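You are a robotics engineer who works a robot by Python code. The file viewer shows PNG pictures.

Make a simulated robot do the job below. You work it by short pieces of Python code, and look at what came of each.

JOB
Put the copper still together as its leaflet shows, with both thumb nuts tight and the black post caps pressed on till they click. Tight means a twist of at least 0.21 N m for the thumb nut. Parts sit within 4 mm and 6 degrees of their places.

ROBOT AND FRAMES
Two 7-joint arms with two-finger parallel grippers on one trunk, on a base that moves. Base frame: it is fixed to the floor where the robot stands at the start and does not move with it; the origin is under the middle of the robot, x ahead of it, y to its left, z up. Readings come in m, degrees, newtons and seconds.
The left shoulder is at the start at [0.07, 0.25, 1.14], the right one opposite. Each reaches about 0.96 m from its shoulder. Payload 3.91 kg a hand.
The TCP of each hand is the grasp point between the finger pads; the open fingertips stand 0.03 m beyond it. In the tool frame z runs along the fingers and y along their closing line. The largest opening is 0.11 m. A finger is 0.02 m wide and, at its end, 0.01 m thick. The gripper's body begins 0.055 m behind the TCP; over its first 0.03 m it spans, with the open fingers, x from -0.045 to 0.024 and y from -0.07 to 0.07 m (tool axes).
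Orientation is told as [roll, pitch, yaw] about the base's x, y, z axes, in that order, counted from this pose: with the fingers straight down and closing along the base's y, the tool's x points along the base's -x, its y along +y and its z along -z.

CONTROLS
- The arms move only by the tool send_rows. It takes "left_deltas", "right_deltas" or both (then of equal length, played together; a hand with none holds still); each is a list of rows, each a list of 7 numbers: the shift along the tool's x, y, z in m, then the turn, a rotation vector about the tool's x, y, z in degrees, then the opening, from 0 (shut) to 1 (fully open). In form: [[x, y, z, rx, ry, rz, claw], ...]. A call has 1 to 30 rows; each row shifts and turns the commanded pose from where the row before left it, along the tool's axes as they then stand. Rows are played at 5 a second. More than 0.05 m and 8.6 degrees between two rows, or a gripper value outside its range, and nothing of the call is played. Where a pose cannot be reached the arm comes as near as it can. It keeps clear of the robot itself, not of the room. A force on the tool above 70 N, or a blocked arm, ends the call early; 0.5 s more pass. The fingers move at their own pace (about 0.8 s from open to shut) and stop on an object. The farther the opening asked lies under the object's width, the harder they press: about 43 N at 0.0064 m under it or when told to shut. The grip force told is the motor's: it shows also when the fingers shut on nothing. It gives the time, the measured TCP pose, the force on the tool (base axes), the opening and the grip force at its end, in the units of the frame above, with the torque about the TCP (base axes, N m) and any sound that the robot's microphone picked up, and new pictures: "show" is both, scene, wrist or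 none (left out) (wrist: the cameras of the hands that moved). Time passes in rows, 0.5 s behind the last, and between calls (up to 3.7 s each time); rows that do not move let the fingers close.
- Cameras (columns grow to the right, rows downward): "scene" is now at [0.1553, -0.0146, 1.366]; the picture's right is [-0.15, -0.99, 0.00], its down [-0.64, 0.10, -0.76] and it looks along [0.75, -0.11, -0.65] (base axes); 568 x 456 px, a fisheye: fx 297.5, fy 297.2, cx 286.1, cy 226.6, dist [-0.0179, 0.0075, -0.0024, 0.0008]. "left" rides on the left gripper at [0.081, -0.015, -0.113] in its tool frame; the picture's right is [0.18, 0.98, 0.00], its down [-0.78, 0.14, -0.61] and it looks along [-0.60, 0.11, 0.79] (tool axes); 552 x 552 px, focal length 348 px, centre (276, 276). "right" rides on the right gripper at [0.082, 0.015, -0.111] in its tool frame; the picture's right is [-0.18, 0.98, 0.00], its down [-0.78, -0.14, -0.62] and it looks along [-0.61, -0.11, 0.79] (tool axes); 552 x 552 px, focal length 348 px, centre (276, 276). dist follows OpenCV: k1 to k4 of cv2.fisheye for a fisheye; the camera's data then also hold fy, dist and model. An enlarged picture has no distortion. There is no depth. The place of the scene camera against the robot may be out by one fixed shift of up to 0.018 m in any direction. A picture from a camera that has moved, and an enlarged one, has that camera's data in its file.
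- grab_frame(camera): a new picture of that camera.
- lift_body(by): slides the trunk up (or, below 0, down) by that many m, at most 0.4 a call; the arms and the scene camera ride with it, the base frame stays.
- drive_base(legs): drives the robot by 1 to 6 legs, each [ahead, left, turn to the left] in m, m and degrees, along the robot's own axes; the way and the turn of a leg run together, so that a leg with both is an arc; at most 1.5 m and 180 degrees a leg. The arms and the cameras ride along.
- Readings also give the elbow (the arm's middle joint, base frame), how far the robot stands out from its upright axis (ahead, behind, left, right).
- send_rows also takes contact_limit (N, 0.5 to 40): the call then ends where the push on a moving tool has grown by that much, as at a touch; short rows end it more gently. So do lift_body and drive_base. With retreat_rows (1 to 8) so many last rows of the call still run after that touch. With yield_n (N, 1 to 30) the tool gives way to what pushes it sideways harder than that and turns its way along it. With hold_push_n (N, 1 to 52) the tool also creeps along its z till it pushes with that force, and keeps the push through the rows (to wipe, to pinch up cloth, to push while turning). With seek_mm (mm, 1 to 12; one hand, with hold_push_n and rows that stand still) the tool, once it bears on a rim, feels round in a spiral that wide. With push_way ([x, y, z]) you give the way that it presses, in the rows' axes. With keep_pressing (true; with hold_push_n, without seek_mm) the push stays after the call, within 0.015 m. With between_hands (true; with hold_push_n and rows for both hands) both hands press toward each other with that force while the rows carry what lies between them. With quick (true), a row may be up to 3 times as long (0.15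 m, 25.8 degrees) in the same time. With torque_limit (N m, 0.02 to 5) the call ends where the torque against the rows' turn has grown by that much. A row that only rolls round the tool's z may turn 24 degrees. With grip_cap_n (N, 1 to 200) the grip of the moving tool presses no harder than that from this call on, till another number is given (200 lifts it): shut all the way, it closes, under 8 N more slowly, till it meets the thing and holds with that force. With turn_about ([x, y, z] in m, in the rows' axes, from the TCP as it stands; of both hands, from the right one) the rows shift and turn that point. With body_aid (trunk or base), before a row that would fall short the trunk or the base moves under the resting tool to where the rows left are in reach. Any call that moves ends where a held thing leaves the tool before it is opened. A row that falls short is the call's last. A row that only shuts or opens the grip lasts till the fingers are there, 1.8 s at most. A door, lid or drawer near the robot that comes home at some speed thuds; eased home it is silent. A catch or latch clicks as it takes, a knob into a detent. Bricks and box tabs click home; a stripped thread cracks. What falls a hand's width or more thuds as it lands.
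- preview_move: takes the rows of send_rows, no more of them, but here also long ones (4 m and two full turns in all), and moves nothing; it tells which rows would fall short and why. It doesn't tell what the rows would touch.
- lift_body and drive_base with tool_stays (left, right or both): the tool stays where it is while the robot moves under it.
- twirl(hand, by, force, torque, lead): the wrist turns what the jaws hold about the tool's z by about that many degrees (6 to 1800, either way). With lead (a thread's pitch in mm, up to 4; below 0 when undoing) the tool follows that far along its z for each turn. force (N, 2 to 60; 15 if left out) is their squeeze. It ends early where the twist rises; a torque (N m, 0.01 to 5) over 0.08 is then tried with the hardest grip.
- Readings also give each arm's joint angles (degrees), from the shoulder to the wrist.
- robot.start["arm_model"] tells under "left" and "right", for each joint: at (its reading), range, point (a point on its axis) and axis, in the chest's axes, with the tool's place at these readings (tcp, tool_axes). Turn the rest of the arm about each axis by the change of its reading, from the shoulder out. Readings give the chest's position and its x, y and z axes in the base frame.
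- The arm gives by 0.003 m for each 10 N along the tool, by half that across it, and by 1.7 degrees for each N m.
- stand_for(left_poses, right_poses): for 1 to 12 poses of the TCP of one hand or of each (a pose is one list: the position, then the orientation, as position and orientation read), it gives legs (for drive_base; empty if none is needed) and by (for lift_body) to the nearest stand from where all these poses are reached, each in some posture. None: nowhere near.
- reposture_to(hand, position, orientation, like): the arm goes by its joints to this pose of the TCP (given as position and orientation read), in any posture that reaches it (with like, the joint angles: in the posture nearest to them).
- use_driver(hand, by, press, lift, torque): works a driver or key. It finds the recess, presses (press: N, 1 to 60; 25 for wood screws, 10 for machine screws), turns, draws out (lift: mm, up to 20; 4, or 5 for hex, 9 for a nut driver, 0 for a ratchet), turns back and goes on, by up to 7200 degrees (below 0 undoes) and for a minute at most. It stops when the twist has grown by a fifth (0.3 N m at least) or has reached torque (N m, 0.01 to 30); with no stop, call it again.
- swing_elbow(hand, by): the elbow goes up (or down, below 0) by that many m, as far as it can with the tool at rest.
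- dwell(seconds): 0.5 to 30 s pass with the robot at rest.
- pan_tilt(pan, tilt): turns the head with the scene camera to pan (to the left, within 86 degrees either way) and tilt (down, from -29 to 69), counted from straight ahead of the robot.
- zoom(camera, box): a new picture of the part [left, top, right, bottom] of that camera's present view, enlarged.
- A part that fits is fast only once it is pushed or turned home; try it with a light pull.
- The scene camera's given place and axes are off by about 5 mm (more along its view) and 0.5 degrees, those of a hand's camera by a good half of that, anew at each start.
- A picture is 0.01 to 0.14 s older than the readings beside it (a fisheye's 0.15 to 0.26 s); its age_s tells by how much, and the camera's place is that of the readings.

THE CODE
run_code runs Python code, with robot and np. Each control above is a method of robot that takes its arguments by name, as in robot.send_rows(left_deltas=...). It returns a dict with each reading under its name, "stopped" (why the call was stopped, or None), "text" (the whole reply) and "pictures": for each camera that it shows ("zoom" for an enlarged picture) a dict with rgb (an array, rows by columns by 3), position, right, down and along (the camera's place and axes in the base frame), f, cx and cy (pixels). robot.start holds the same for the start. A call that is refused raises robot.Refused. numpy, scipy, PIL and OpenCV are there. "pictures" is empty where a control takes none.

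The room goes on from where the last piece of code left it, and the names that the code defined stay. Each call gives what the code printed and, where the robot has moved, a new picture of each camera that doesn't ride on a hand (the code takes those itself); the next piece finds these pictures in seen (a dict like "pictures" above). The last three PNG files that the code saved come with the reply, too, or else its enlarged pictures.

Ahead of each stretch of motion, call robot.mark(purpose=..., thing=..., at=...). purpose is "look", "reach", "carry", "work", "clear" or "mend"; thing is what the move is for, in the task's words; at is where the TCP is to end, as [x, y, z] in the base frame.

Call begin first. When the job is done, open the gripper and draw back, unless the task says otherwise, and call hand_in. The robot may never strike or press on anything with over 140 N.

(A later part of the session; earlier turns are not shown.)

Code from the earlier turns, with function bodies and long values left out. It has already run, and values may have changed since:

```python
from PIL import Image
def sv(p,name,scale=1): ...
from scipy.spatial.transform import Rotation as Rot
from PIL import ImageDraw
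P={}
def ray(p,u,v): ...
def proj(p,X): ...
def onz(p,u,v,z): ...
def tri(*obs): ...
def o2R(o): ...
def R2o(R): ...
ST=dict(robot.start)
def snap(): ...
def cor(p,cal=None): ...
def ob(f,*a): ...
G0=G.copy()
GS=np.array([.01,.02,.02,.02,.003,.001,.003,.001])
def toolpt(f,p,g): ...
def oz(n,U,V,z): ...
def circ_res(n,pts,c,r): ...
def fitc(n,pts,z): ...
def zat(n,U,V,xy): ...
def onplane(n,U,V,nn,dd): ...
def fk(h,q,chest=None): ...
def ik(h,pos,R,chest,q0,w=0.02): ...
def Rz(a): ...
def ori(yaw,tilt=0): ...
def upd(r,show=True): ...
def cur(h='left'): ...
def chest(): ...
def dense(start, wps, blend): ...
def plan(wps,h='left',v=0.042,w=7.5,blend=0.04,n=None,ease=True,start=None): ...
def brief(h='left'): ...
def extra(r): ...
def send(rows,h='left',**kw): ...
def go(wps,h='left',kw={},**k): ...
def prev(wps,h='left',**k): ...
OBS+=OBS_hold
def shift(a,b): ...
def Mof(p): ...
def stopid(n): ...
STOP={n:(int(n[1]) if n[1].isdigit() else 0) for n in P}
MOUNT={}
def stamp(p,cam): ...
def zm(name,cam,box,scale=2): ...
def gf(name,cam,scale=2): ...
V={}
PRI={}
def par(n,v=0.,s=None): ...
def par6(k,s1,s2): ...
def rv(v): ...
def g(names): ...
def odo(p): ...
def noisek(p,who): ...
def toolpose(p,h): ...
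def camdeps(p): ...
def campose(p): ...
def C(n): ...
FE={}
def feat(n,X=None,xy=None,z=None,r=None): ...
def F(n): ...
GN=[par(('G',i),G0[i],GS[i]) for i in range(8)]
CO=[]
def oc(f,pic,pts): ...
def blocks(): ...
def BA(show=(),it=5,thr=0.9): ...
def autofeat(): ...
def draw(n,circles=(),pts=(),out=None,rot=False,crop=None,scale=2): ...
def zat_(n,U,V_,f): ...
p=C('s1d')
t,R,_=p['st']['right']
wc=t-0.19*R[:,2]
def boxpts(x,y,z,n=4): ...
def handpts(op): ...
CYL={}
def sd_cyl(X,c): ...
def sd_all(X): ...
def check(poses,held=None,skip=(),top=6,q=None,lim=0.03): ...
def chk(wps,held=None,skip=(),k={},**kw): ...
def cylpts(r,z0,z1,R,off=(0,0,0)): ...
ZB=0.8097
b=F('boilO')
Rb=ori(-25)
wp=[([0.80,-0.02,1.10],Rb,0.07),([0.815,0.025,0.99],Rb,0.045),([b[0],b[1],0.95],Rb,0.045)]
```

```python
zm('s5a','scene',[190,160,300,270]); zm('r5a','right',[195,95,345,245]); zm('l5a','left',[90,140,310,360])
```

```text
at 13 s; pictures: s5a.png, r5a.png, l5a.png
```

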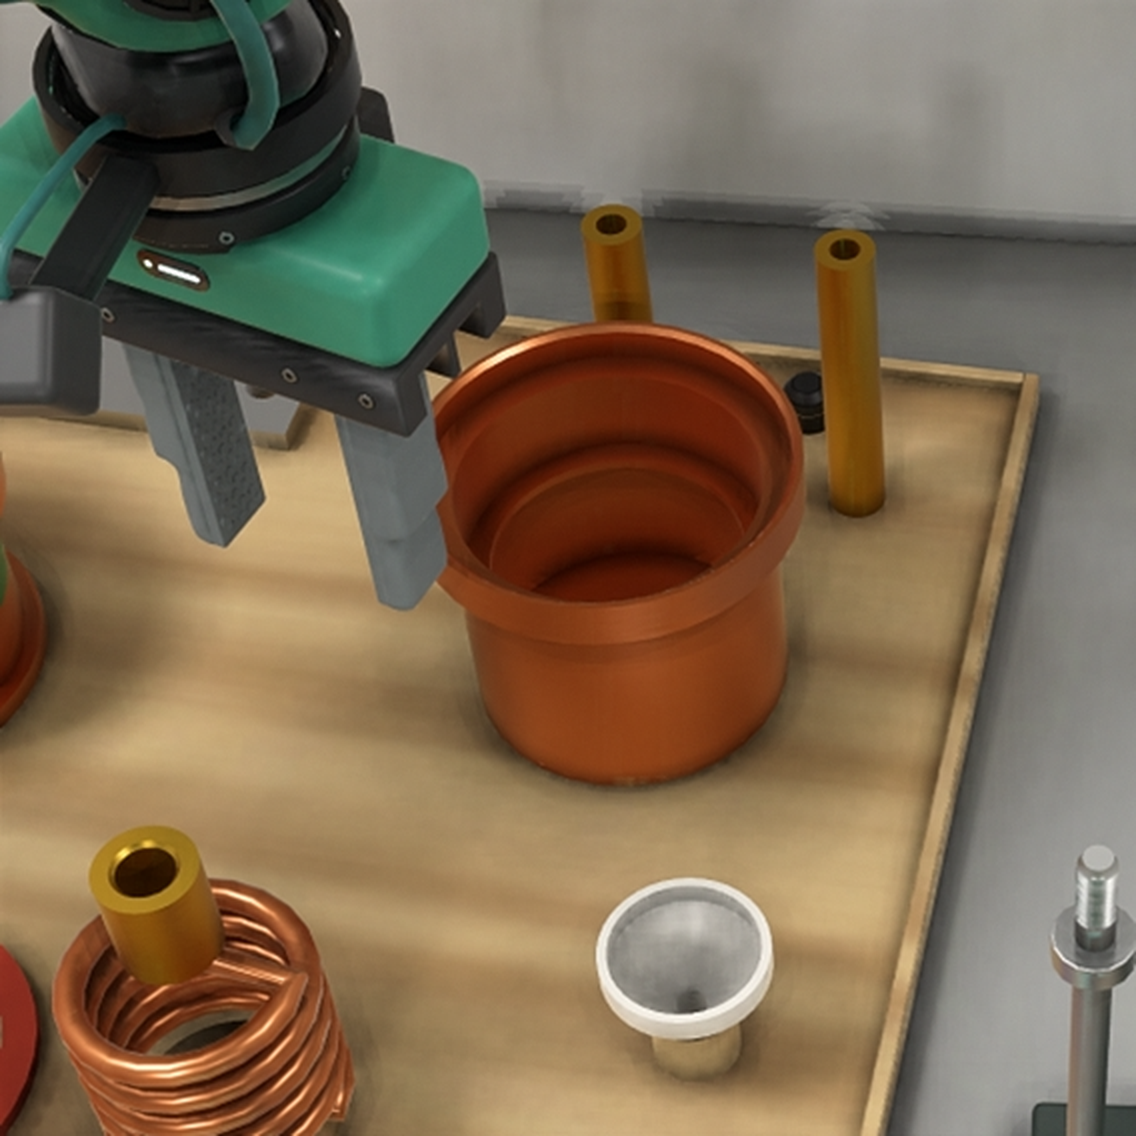

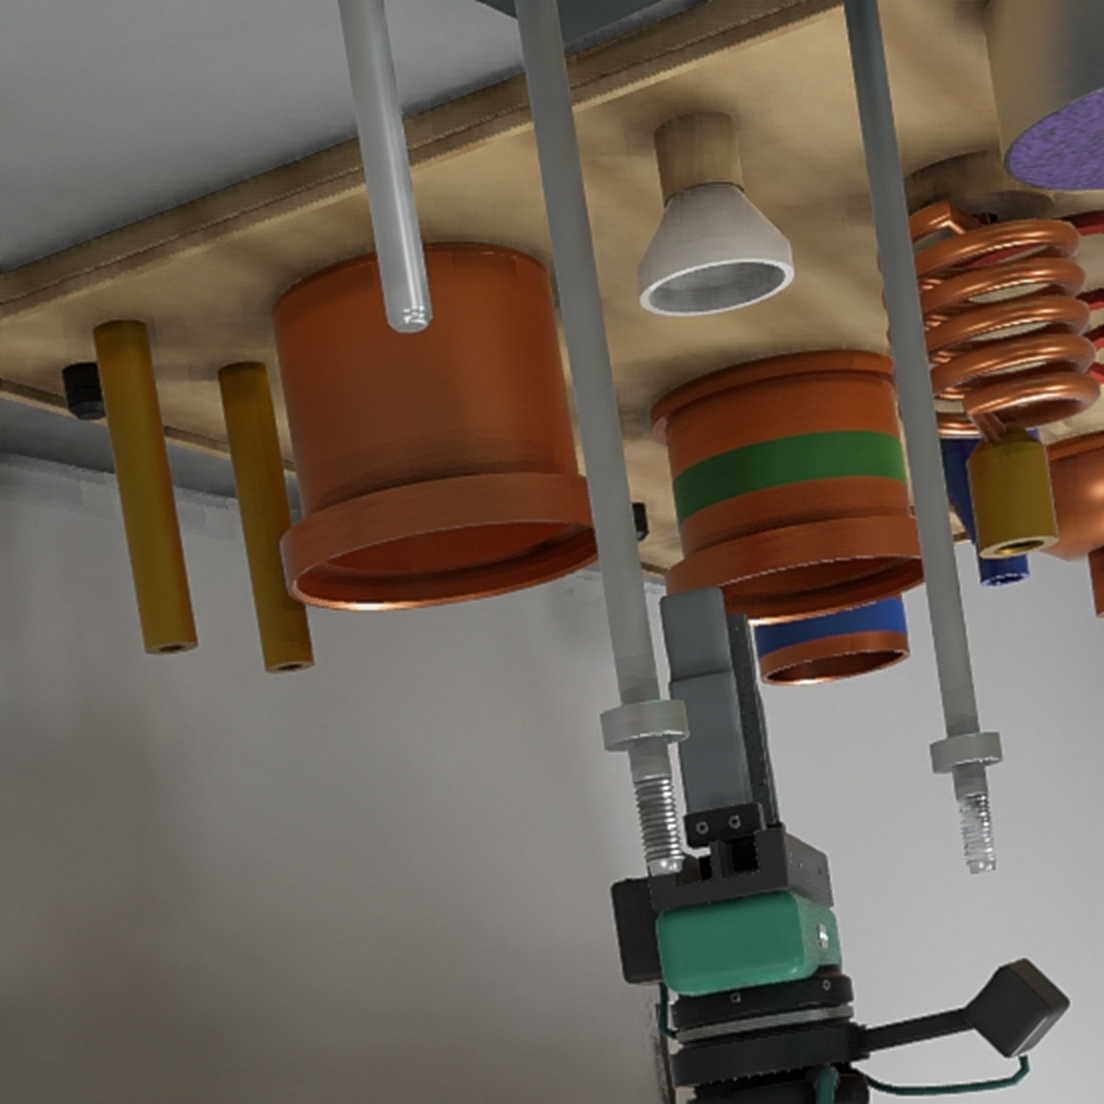

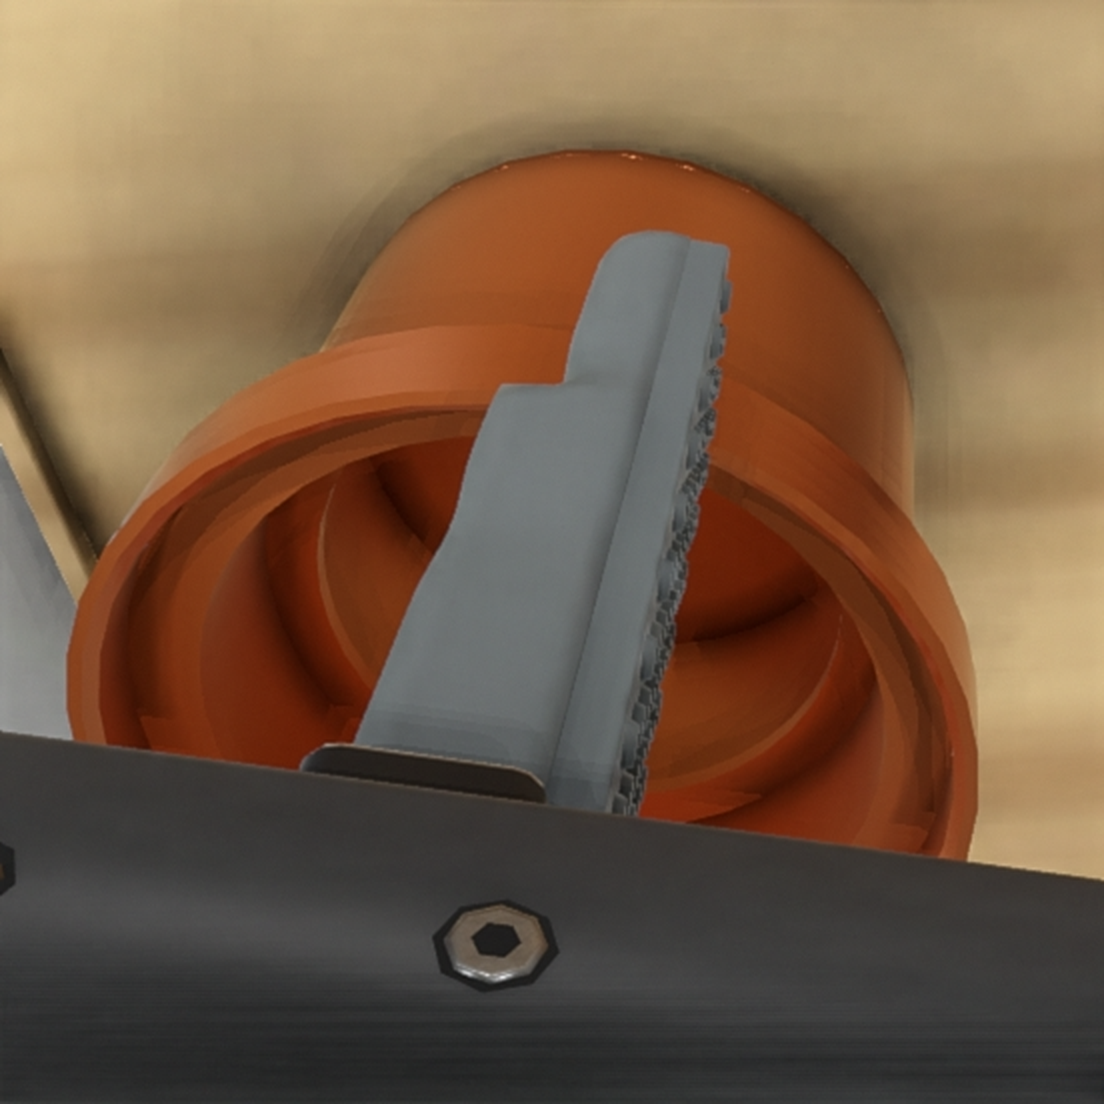

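```python
from scipy.ndimage import map_coordinates, gaussian_filter
def snapc(n,c,arcs=None,k=5,N=72,pol=0,thr=4,sig=1.0):
    q=C(n); c=F(c) if isinstance(c,str) else np.array(c,float); im=gaussian_filter(q['rgb'].astype(float),(sig,sig,0))
    a=np.linspace(0,360,N,endpoint=False)
    if arcs: a=np.array([x for x in a if any((x-l)%360<=(h-l) for l,h in arcs)])
    a=np.radians(a); X=lambda a,r:np.c_[c[0]+r*np.cos(a),c[1]+r*np.sin(a),np.full(len(a),c[2])]
    u=proj(q,X(a,c[3])); t=proj(q,X(a+0.01,c[3]))-u; t/=np.linalg.norm(t,axis=1)[:,None]; nn=np.c_[t[:,1],-t[:,0]]
    nn*=np.sign(((proj(q,X(a,c[3]*1.01))-u)*nn).sum(1))[:,None]; s=np.arange(-k,k+.01,0.25); out=[]
    for ui,ni,ti in zip(u,nn,t):
        if not(k+3<ui[0]<im.shape[1]-k-3 and k+3<ui[1]<im.shape[0]-k-3): continue
        pr=0
        for w in(-1.5,0,1.5):
            pts=ui+s[:,None]*ni+w*ti; pr=pr+np.stack([map_coordinates(im[...,ch],[pts[:,1]-.5,pts[:,0]-.5],order=1) for ch in range(3)],1)/3
        gd=np.gradient(pr,0.25,axis=0); m=gaussian_filter(np.linalg.norm(gd,axis=1) if pol==0 else pol*gd.sum(1)/1.7,2); j=m.argmax()
        if 1<j<len(s)-2 and m[j]>thr: out.append(2*(ui+s[j]*ni))
    return out
feat('b2O',[0.885,-0.04,0.898,0.056],xy='b2',z='boilO.z',r='boilO.r'); feat('b2Bot',[0.885,-0.04,0.81,0.047],xy='b2',z='board',r='boilBot.r')
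oc('b2O','s5a',[(620,323),(803,455),(580,604),(500,352),(750,357)]); oc('b2Bot','s5a',[(620,783),(790,670),(520,746)])
oc('b2Bot','l5a',[(600,150),(450,188),(800,215),(905,355)]); oc('b2O','l5a',[(68,690),(977,790),(400,396)]); oc('b2O','r5a',[(286,583),(370,611),(520,521)]); oc('b2Bot','r5a',[(460,243),(320,268)])
ob('funnel','s5a',685,950,'r5a',717,287,'l5',120,92); ob('sp1','s5a',611,224,'r5a',289,666); ob('sp2','s5a',845,249,'r5a',171,648); ob('rod1','s5a',1099,858,'r5a',982,870); ob('rod2','r5a',666,871); ob('post1','r5a',412,327); ob('coilS','s5a',145,869,'r5a',1018,548); ob('yokeC','l5',917,595); ob('yokeL','l5',1072,591); ob('capR','s5a',804,382)
ob(('left','scr',0),'s5a',366,401); ob(('left','scr',1),'s5a',289,376); ob(('left','scr',2),'s5a',107,315); ob(('left','tip',1,1),'s5a',223,548,'l5',681,415); ob(('left','tip',-1,1),'s5a',265,499,'l5',657,486); ob(('left','tip',1,-1),'l5a',728,245)
BA(['cal','b2O','b2Bot'],thr=1.5)
print('floor edge r',[np.linalg.norm(oz('l3a',*uv,0.813)[:2]-F('boilO')[:2]) for uv in[(600,400),(500,640),(300,745)]])
zm('r5b','right',[230,190,380,340]); zm('s5b','scene',[130,100,250,220])
J=fk('left',ST['left_joint angles'],chest()); wr=cur()[0]-0.19*cur()[1][:,2]; print(J[0],J[2][5],wr)
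fa=J[2][3]-J[2][5]; fa/=np.linalg.norm(fa); ax=np.cross(fa,cur()[1][:,2]); ax/=np.linalg.norm(ax); e2=np.cross(ax,fa); a=np.linspace(0,6.28,40)[:,None]
cs=[wr+s*0.036*ax+0.048*(np.cos(a)*fa+np.sin(a)*e2) for s in(1,-1)]+[wr+d*fa+0.04*(np.cos(a)*ax+np.sin(a)*e2) for d in(0.08,0.2)]
draw('r5b',cs,[wr],rot=True); draw('s5b',cs,[wr]); draw('l5a',['b2O','b2Bot'])
```

```text
cost 276.4 n 499 N 233
scene [ 5.3  3.9 -6.6] [-0.21  0.23 -0.  ] +- [2.  2.9 2.9] [0.07 0.06 0.06]
left [-3.2  1.   3.1] [-0.84 -0.07 -0.41] +- [0.2 1.  1. ] [0.08 0.07 0.06]
right [-0.5  4.2  1. ] [0.1  0.05 0.2 ] +- [0.2 0.9 1. ] [0.07 0.06 0.06]
shift [-0.0022 -0.0033  0.0036] odo [-0.0011 -0.      0.0006] G [ 0.0241 -0.0637  0.0254  0.0462  0.0096  0.0012  0.0306  0.0004]
b2O       [ 0.8963 -0.0359  0.8983  0.0558] [0.9 0.7 1.1 0.1]
b2Bot     [ 0.8963 -0.0359  0.8089  0.0466] [0.9 0.7 1.1 0.2]
  res ('boilO', 'l3a') [ 0.1 -0.1  2.1  0.  -0.1  0.   0.7  0.4]
  res ('bigI', 'r1a') [ 0.7 -1.6]
  res ('bknob', 'r2', 329, 203) [0.3 1.8]
  res ('colO', 's2c') [ 0.1 -0.1  2.4  0.3]
  res ('bigO', 's4b') [ 0.3  0.8  0.4 -0.4 -0.1  2.1  0.  -0.8]
  res ('boilO', 's4c') [-0.3  0.2  1.5  0.4 -0.6 -1.5]
  res ('colO', 's4d') [ 0.3 -0.5  2.9 -0.7  0.4]
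  res ('colBot', 'sB') [ 0.3 -1.5 -0.4]
floor edge r [np.float64(0.04295205419120411), np.float64(0.04265623261962599), np.float64(0.04375220016326096)]
[0.8389 0.0334 0.9539] [0.8386 0.0333 1.1439] [0.8434 0.0335 1.1407]
at 13 s; pictures: r5b.png, s5b.png, l5a.png
```

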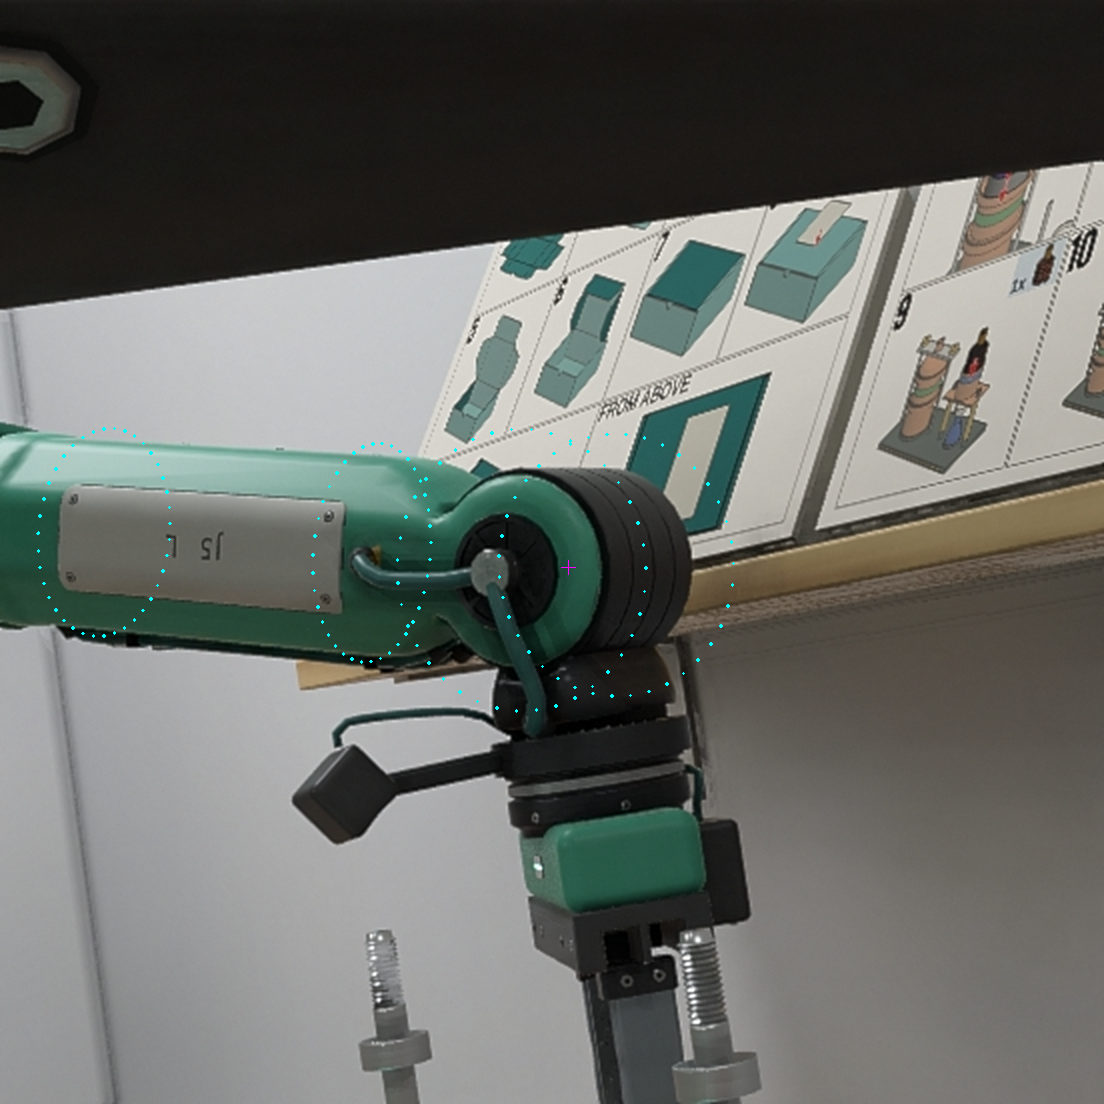

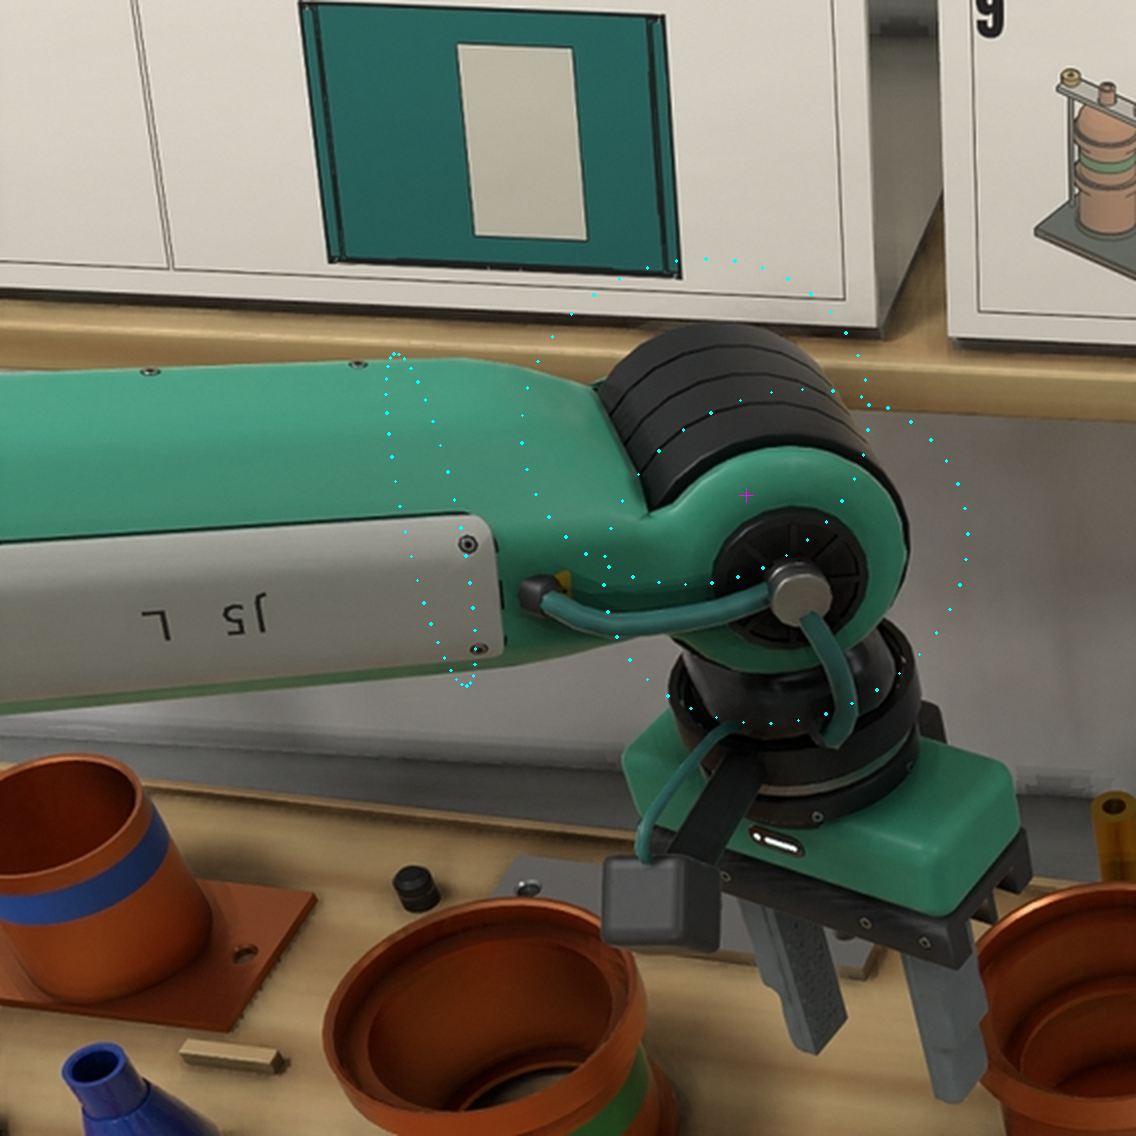

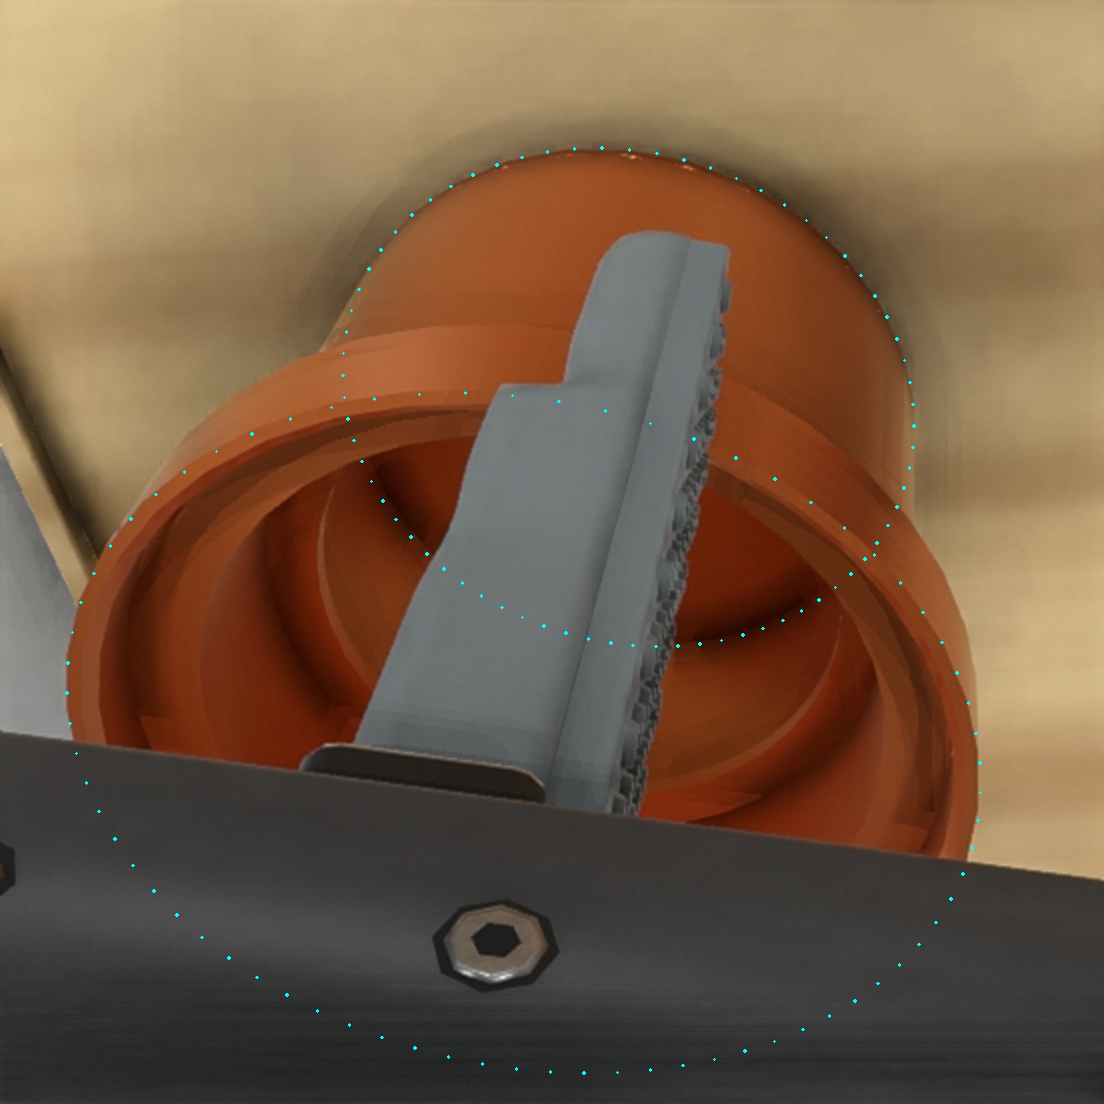

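```python
import re,inspect
def handpts(op):
    h=op/2; D={}
    D['finger']=np.vstack([boxpts((-.01,.01),(s*h,s*(h+.0115)),(.0,.031),3) for s in(1,-1)]+[boxpts((-.011,.011),(s*h,s*(h+.018)),(-.055,.0),4) for s in(1,-1)])
    D['body']=np.vstack([boxpts((-.025,.025),(-.062,.062),(-.105,-.055),7),boxpts((-.046,-.024),(-.018,.018),(-.095,-.055),3)])
    a=np.linspace(0,6.28,24); D['ring']=np.vstack([np.c_[.039*np.cos(a),.039*np.sin(a),np.full(24,z)] for z in(-.105,-.125,-.15)]+[boxpts((.04,.08),(-.024,-.004),(-.135,-.12),3)])
    return D
def check(poses,held=None,skip=(),top=6,q=None,lim=0.03):
    q=np.array(q if q is not None else ST['left_joint angles'],float); ch=chest(); best={}; worst=0
    for i,(p,R,op) in enumerate(poses):
        q,e=ik('left',p,R,ch,q,w=0.05); worst=max(worst,e); J=fk('left',q,ch)[2]; wr=p-0.19*R[:,2]
        parts={k:(p+v@R.T,0) for k,v in handpts(op).items()}
        parts['cam']=((p+R@[0.09,-0.017,-0.122])[None],0.025); parts['wrist']=(wr[None],0.044)
        parts['forearm']=(np.linspace(wr,J[3],30)[2:],0.04); parts['upper']=(np.linspace(J[3],J[1],15),0.06)
        if held is not None: parts['held']=(p+held@R.T,0)
        for k,(X,r) in parts.items():
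            for n,d in sd_all(X).items():
                if n in skip or (k,n) in skip: continue
                m=d.min()-r
                if m<best.get((k,n),(9,))[0]: best[(k,n)]=(m,i)
    print('  clear:',[(k,round(v[0]*1000),v[1]) for k,v in sorted(best.items(),key=lambda kv:kv[1][0])[:top] if v[0]<lim],'ik err %.1f'%worst,'q',q.round(0),'elb',J[3].round(2))
ZB=0.809; b=F('b2O'); CYL['boiler']=(b[0],b[1],0.056,ZB,0.899)
Rb=ori(-20); wp=[([b[0]-0.016,b[1]+0.003,0.938],ori(-20,13),0.03)]
wp2=[([b[0]-0.008,b[1],0.90],ori(-20,10)),([b[0],b[1],0.871],Rb)]
chk(wp); chk(wp+wp2,skip=[('finger','boiler')],k=dict(v=0.01,blend=0.005))
robot.mark(purpose='reach',thing='boiler pot',at=[b[0],b[1],0.871])
go(wp,v=0.025); gf('l6','left'); zm('r6','right',[195,140,365,310])
draw('l6',['b2O','b2Bot'])
```

```text
clear: [(('finger', 'boiler'), 7, 3), (('wrist', 'shelf'), 27, 3)] ik err 0.0 q [  73.   59.  -90.  102. -112.   69. -128.] elb [0.69 0.31 1.21]
   4 rows: every row is in reach
  clear: [(('wrist', 'shelf'), 10, 14), (('forearm', 'shelf'), 15, 15), (('body', 'sp1'), 26, 16), (('body', 'boiler'), 27, 16)] ik err 0.0 q [  70.   51.  -92.   86. -102.   72. -139.] elb [0.71 0.26 1.18]
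   17 rows: every row is in reach
   >> left joints allow a turn about the tool's z of: [40.0, -310.0]
t 14.4 stop None | left [0.882, -0.0318, 0.9391] [-0.3, -13.5, -20.3] F [-0.5, -0.2, -0.2] T [-0.02, 0.01, -0.02] op 0.0301 gf 0.0 
   q [72.9, 60.2, -89.7, 103.1, -112.4, 68.9, -128.2] elb [0.6867, 0.3179, 1.2052] chest z 1.2705
   err mm [1.7 1.1 1.1] deg [-0.45 -0.37 -0.37] 5 rows
at 14 s; pictures: scene, r6.png, l6.png
```

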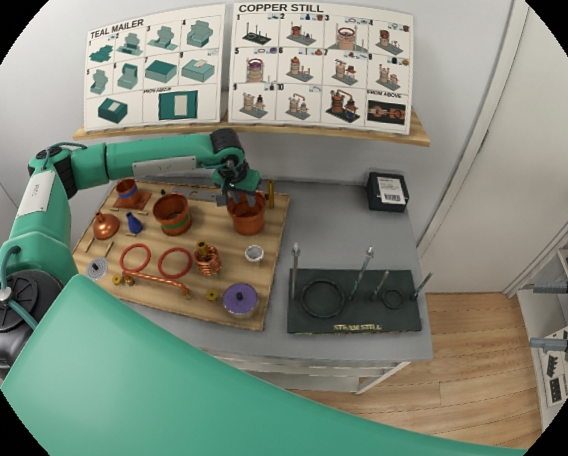

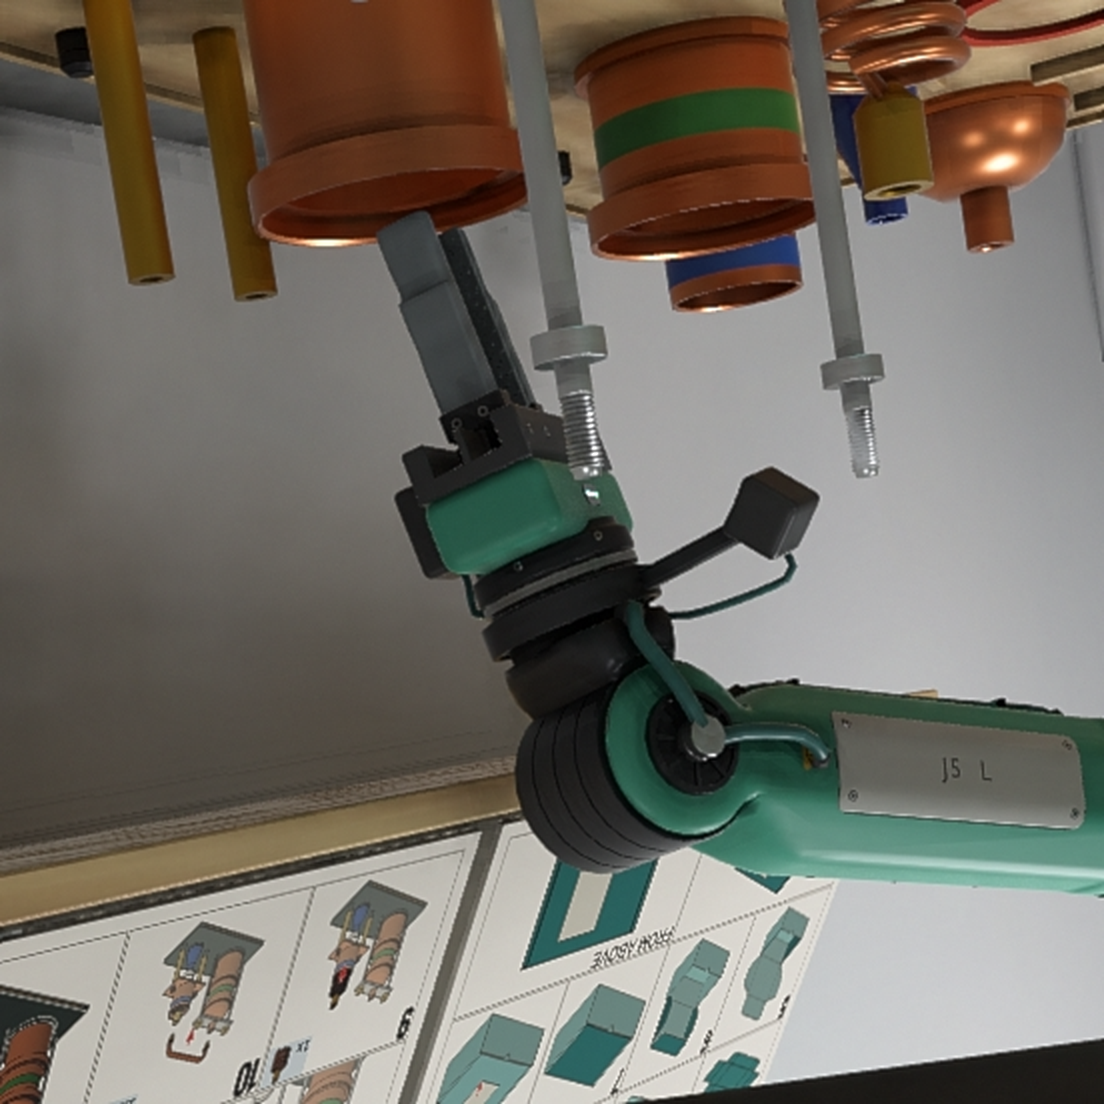

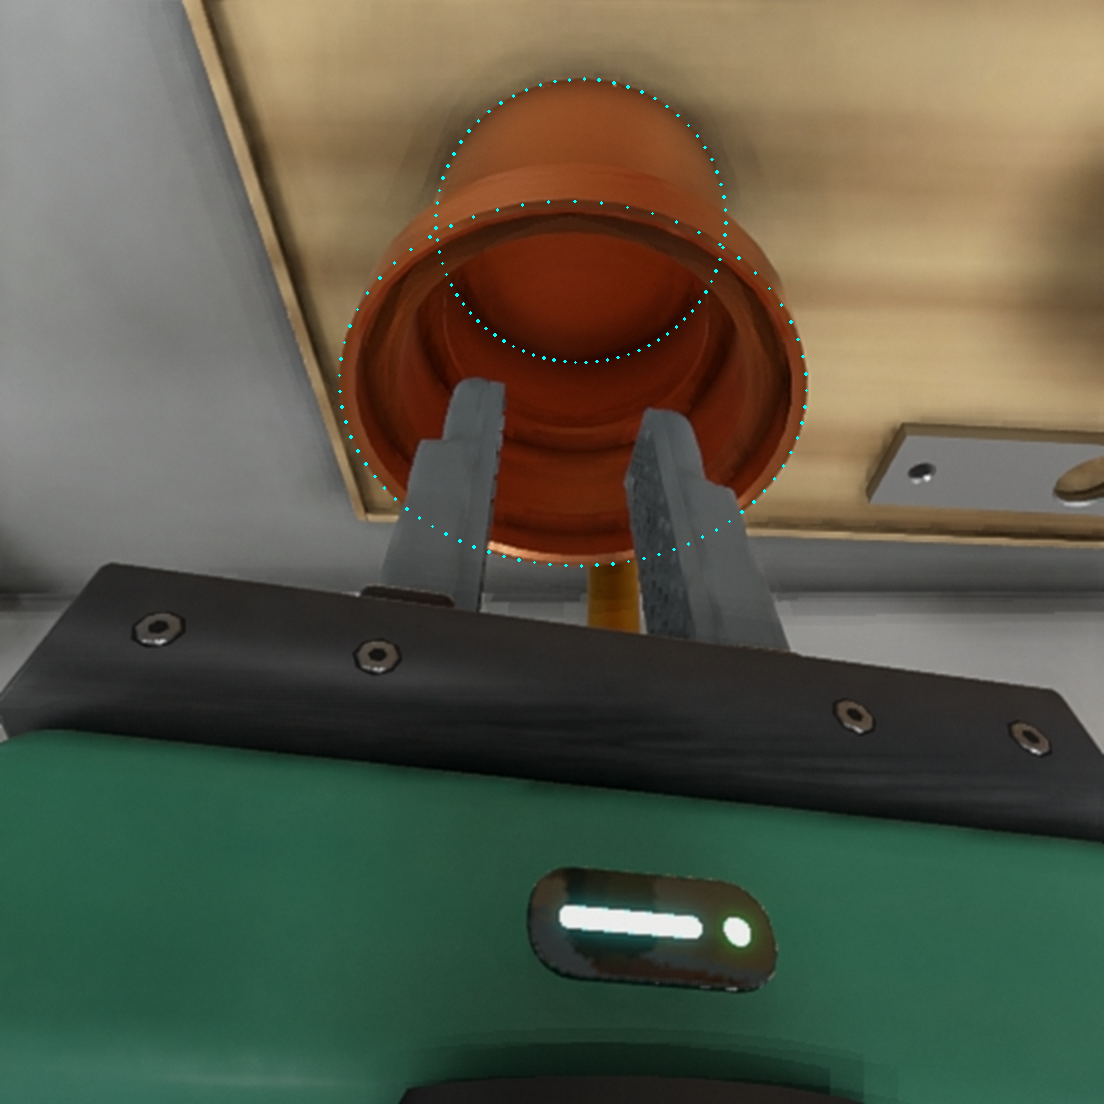

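```python
EST={}
def fix(n):
    t,R=toolpose(P[n],'left'); EST['p']=t; EST['R']=R; EST['clock']=ST['clock']; print('  est',t,R2o(R).round(2),'reading-est mm',((np.array(ST['left_position'])-t)*1e3).round(1))
def cur(h='left'):
    if h=='left' and EST.get('clock')==ST['clock']: return EST['p'].copy(),EST['R'].copy(),ST['left_opening']
    return np.array(ST[h+'_position'],float),o2R(ST[h+'_orientation']),ST[h+'_opening']
def look(n,save=True):
    p=robot.grab_frame(camera='left')['pictures']['left']; stamp(p,'left'); P[n]=p
    if save: sv(p,n+'.png',2)
    fix(n)
def grip(w,n=1,**kw): return send([[0,0,0,0,0,0,float(np.clip(w/0.11,0,1))]]*n,**kw)
oc('b2O','l6',snapc('l6','b2O',[(-110,-60),(-35,-15),(20,100),(220,250)],k=3)); oc('b2Bot','l6',snapc('l6','b2Bot',[(95,225)],k=3))
ob('yokeR','l6',921,472)
BA(['b2O'],thr=3); fix('l6'); b=F('b2O')
go([([b[0]-0.008,b[1],0.90],ori(-20,10)),([b[0],b[1],0.871],Rb)],v=0.014,blend=0.01)
grip(0.058,2); look('l7'); zm('r7','right',[195,140,365,310])
```

```text
cost 305.1 n 559 N 239
b2O       [ 0.8962 -0.0357  0.8983  0.0558] [0.7 0.6 1.  0.1]
  est [ 0.8829 -0.0322  0.938 ] [ -0.23 -13.44 -20.25] reading-est mm [-0.9  0.4  1.1]
   >> left joints allow a turn about the tool's z of: [30.0, -310.0]
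t 16.1 stop None | left [0.8916, -0.0367, 0.8719] [-0.1, 0.2, -19.8] F [0.6, 0.5, 0.2] T [0.04, 0.02, -0.02] op 0.0301 gf 0.1 
   q [70.1, 51.8, -92.0, 87.2, -101.6, 72.0, -137.4] elb [0.7118, 0.2697, 1.1803] chest z 1.2719
   err mm [-4.6 -1.   0.9] deg [-0.03  0.22  0.2 ] 7 rows
   >> left joints allow a turn about the tool's z of: [30.0, -310.0]
t 17.5 stop None | left [0.892, -0.0379, 0.8704] [0.0, 0.4, -19.9] F [1.2, -1.6, 0.8] T [0.15, -0.06, -0.04] op 0.055 gf 0.0 
   q [70.2, 51.7, -92.0, 87.3, -101.7, 72.1, -137.3] elb [0.7118, 0.2697, 1.1803] chest z 1.2719
  est [ 0.892  -0.0382  0.8699] [  0.02   0.45 -19.9 ] reading-est mm [0.  0.3 0.5]
at 18 s; pictures: scene, l7.png, r7.png
```

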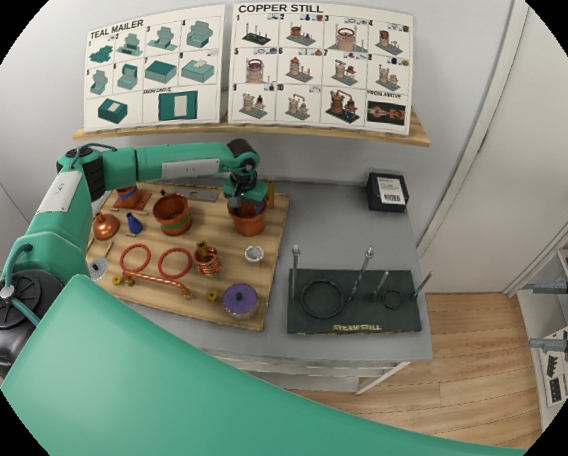

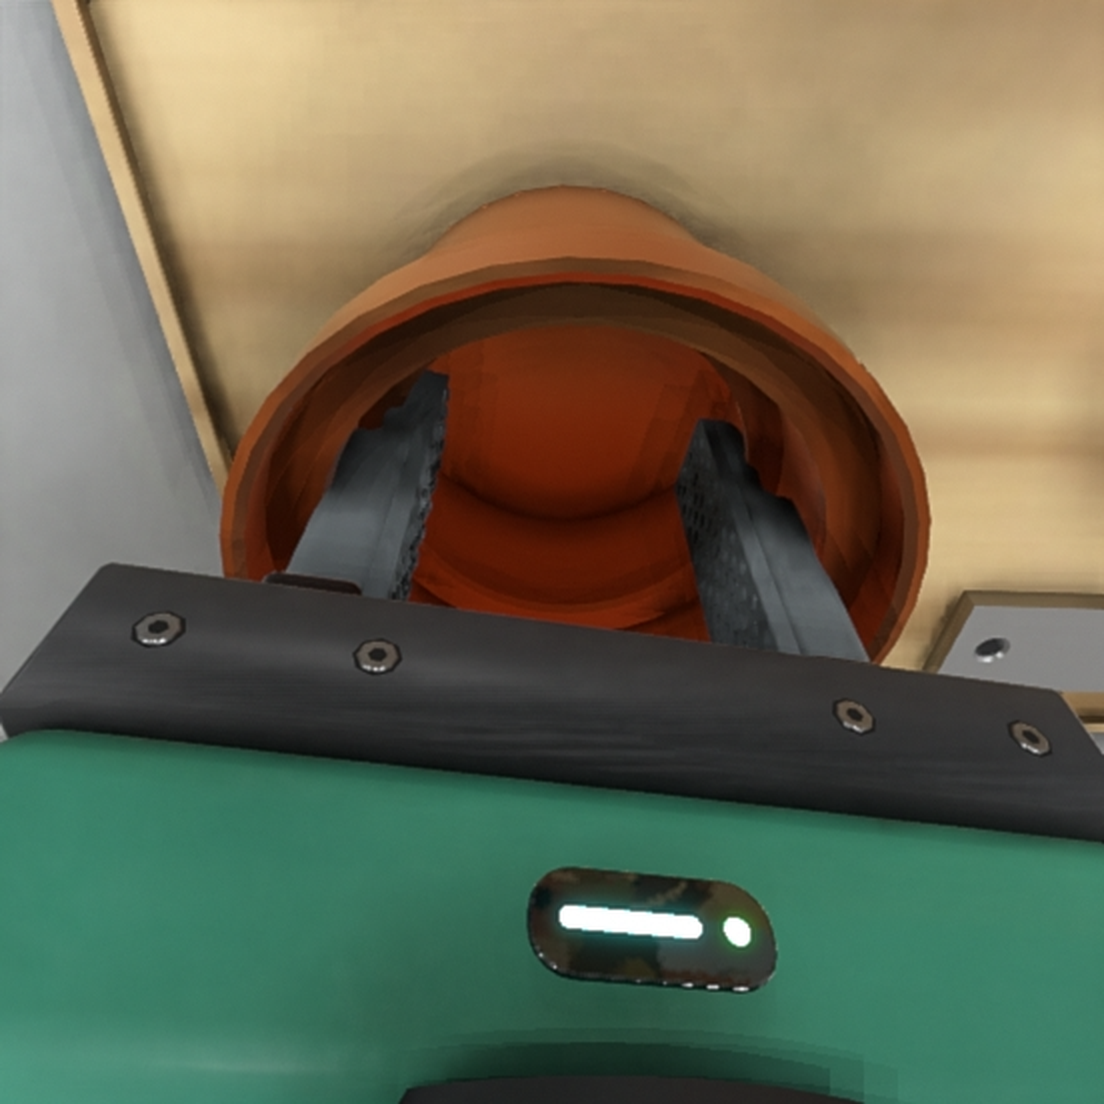

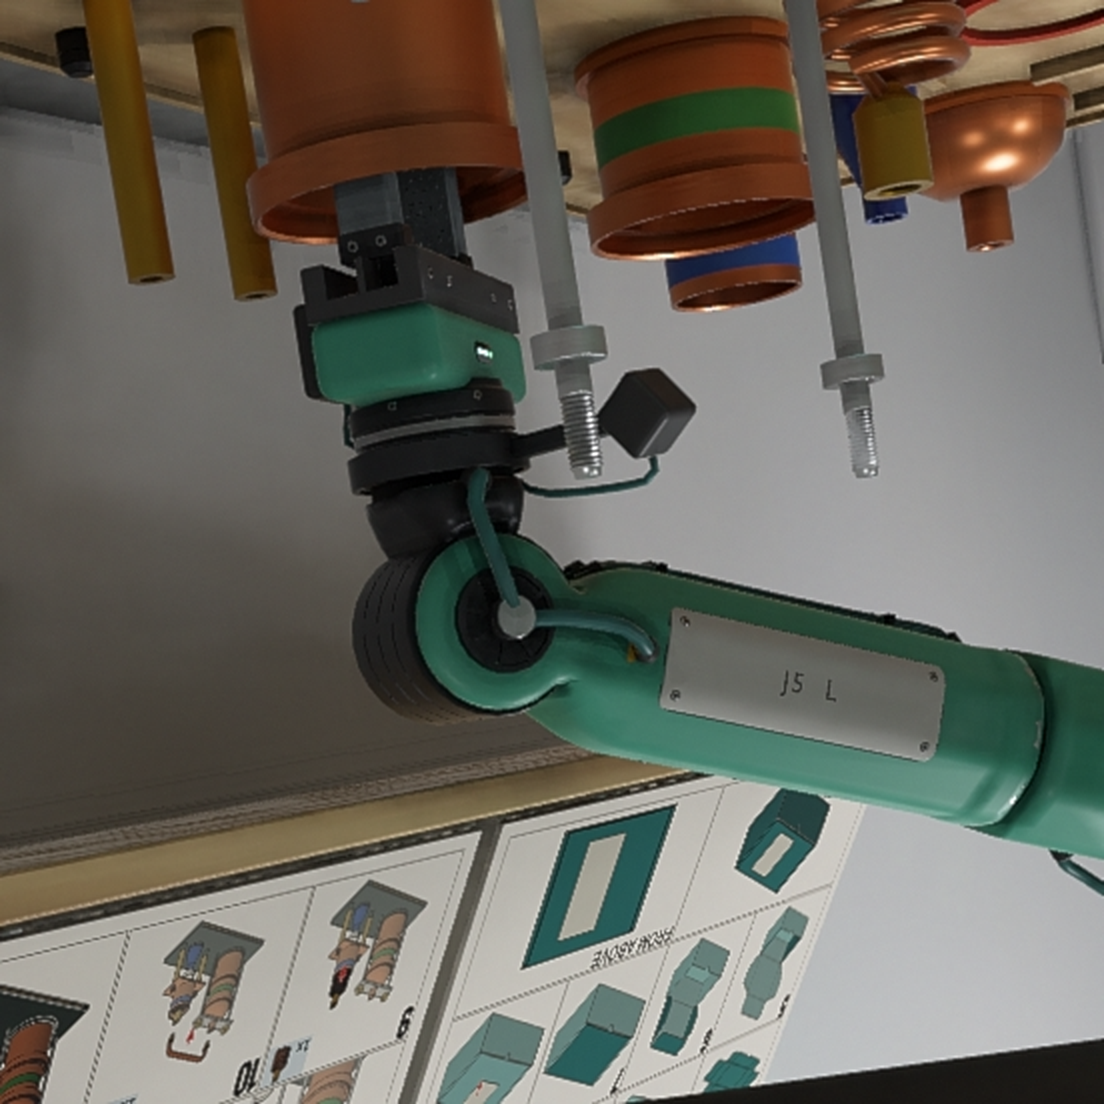

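```python
robot.mark(purpose='carry',thing='boiler pot',at=[*F('bigO')[:2],0.875])
p0,R_,_=cur()
rows,poses=plan([(p0+[0,0,0.007],Rb),([0.835,-0.036,0.882],Rb),([0.828,-0.036,0.93],Rb)],v=0.018,blend=[0.004,0.02],start=(p0,R_,0.064))
check(poses,cylpts(0.047,-0.061,0.028,Rb),skip=['boiler',('held','board')])
rows=[[0,0,0,0,0,0,0.064/0.11]]+rows+[[0,0,0,0,0,0,0.064/0.11]]*0
send(rows); del CYL['boiler']
look('l8'); zm('r8','right',[225,120,365,260]); zm('l8a','left',[100,70,480,340])
```

```text
clear: [(('held', 'funnel'), 8, 5), (('wrist', 'shelf'), 10, 0), (('forearm', 'shelf'), 14, 0)] ik err 0.0 q [  73.   58.  -91.  103. -102.   77. -128.] elb [0.7  0.3  1.21]
   >> left joints allow a turn about the tool's z of: [40.0, -300.0]
t 24.4 stop None | left [0.8278, -0.0343, 0.9296] [0.2, 0.1, -19.8] F [-0.8, 0.2, -3.7] T [0.03, -0.01, 0.0] op 0.0557 gf 0.1 
   q [72.9, 58.3, -90.6, 104.1, -102.8, 77.6, -127.7] elb [0.6969, 0.3046, 1.2039] chest z 1.2718
  est [ 0.8293 -0.0348  0.928 ] [  0.17   0.13 -19.92] reading-est mm [-1.5  0.5  1.6]
at 27 s; pictures: scene, l8.png, r8.png, l8a.png
```

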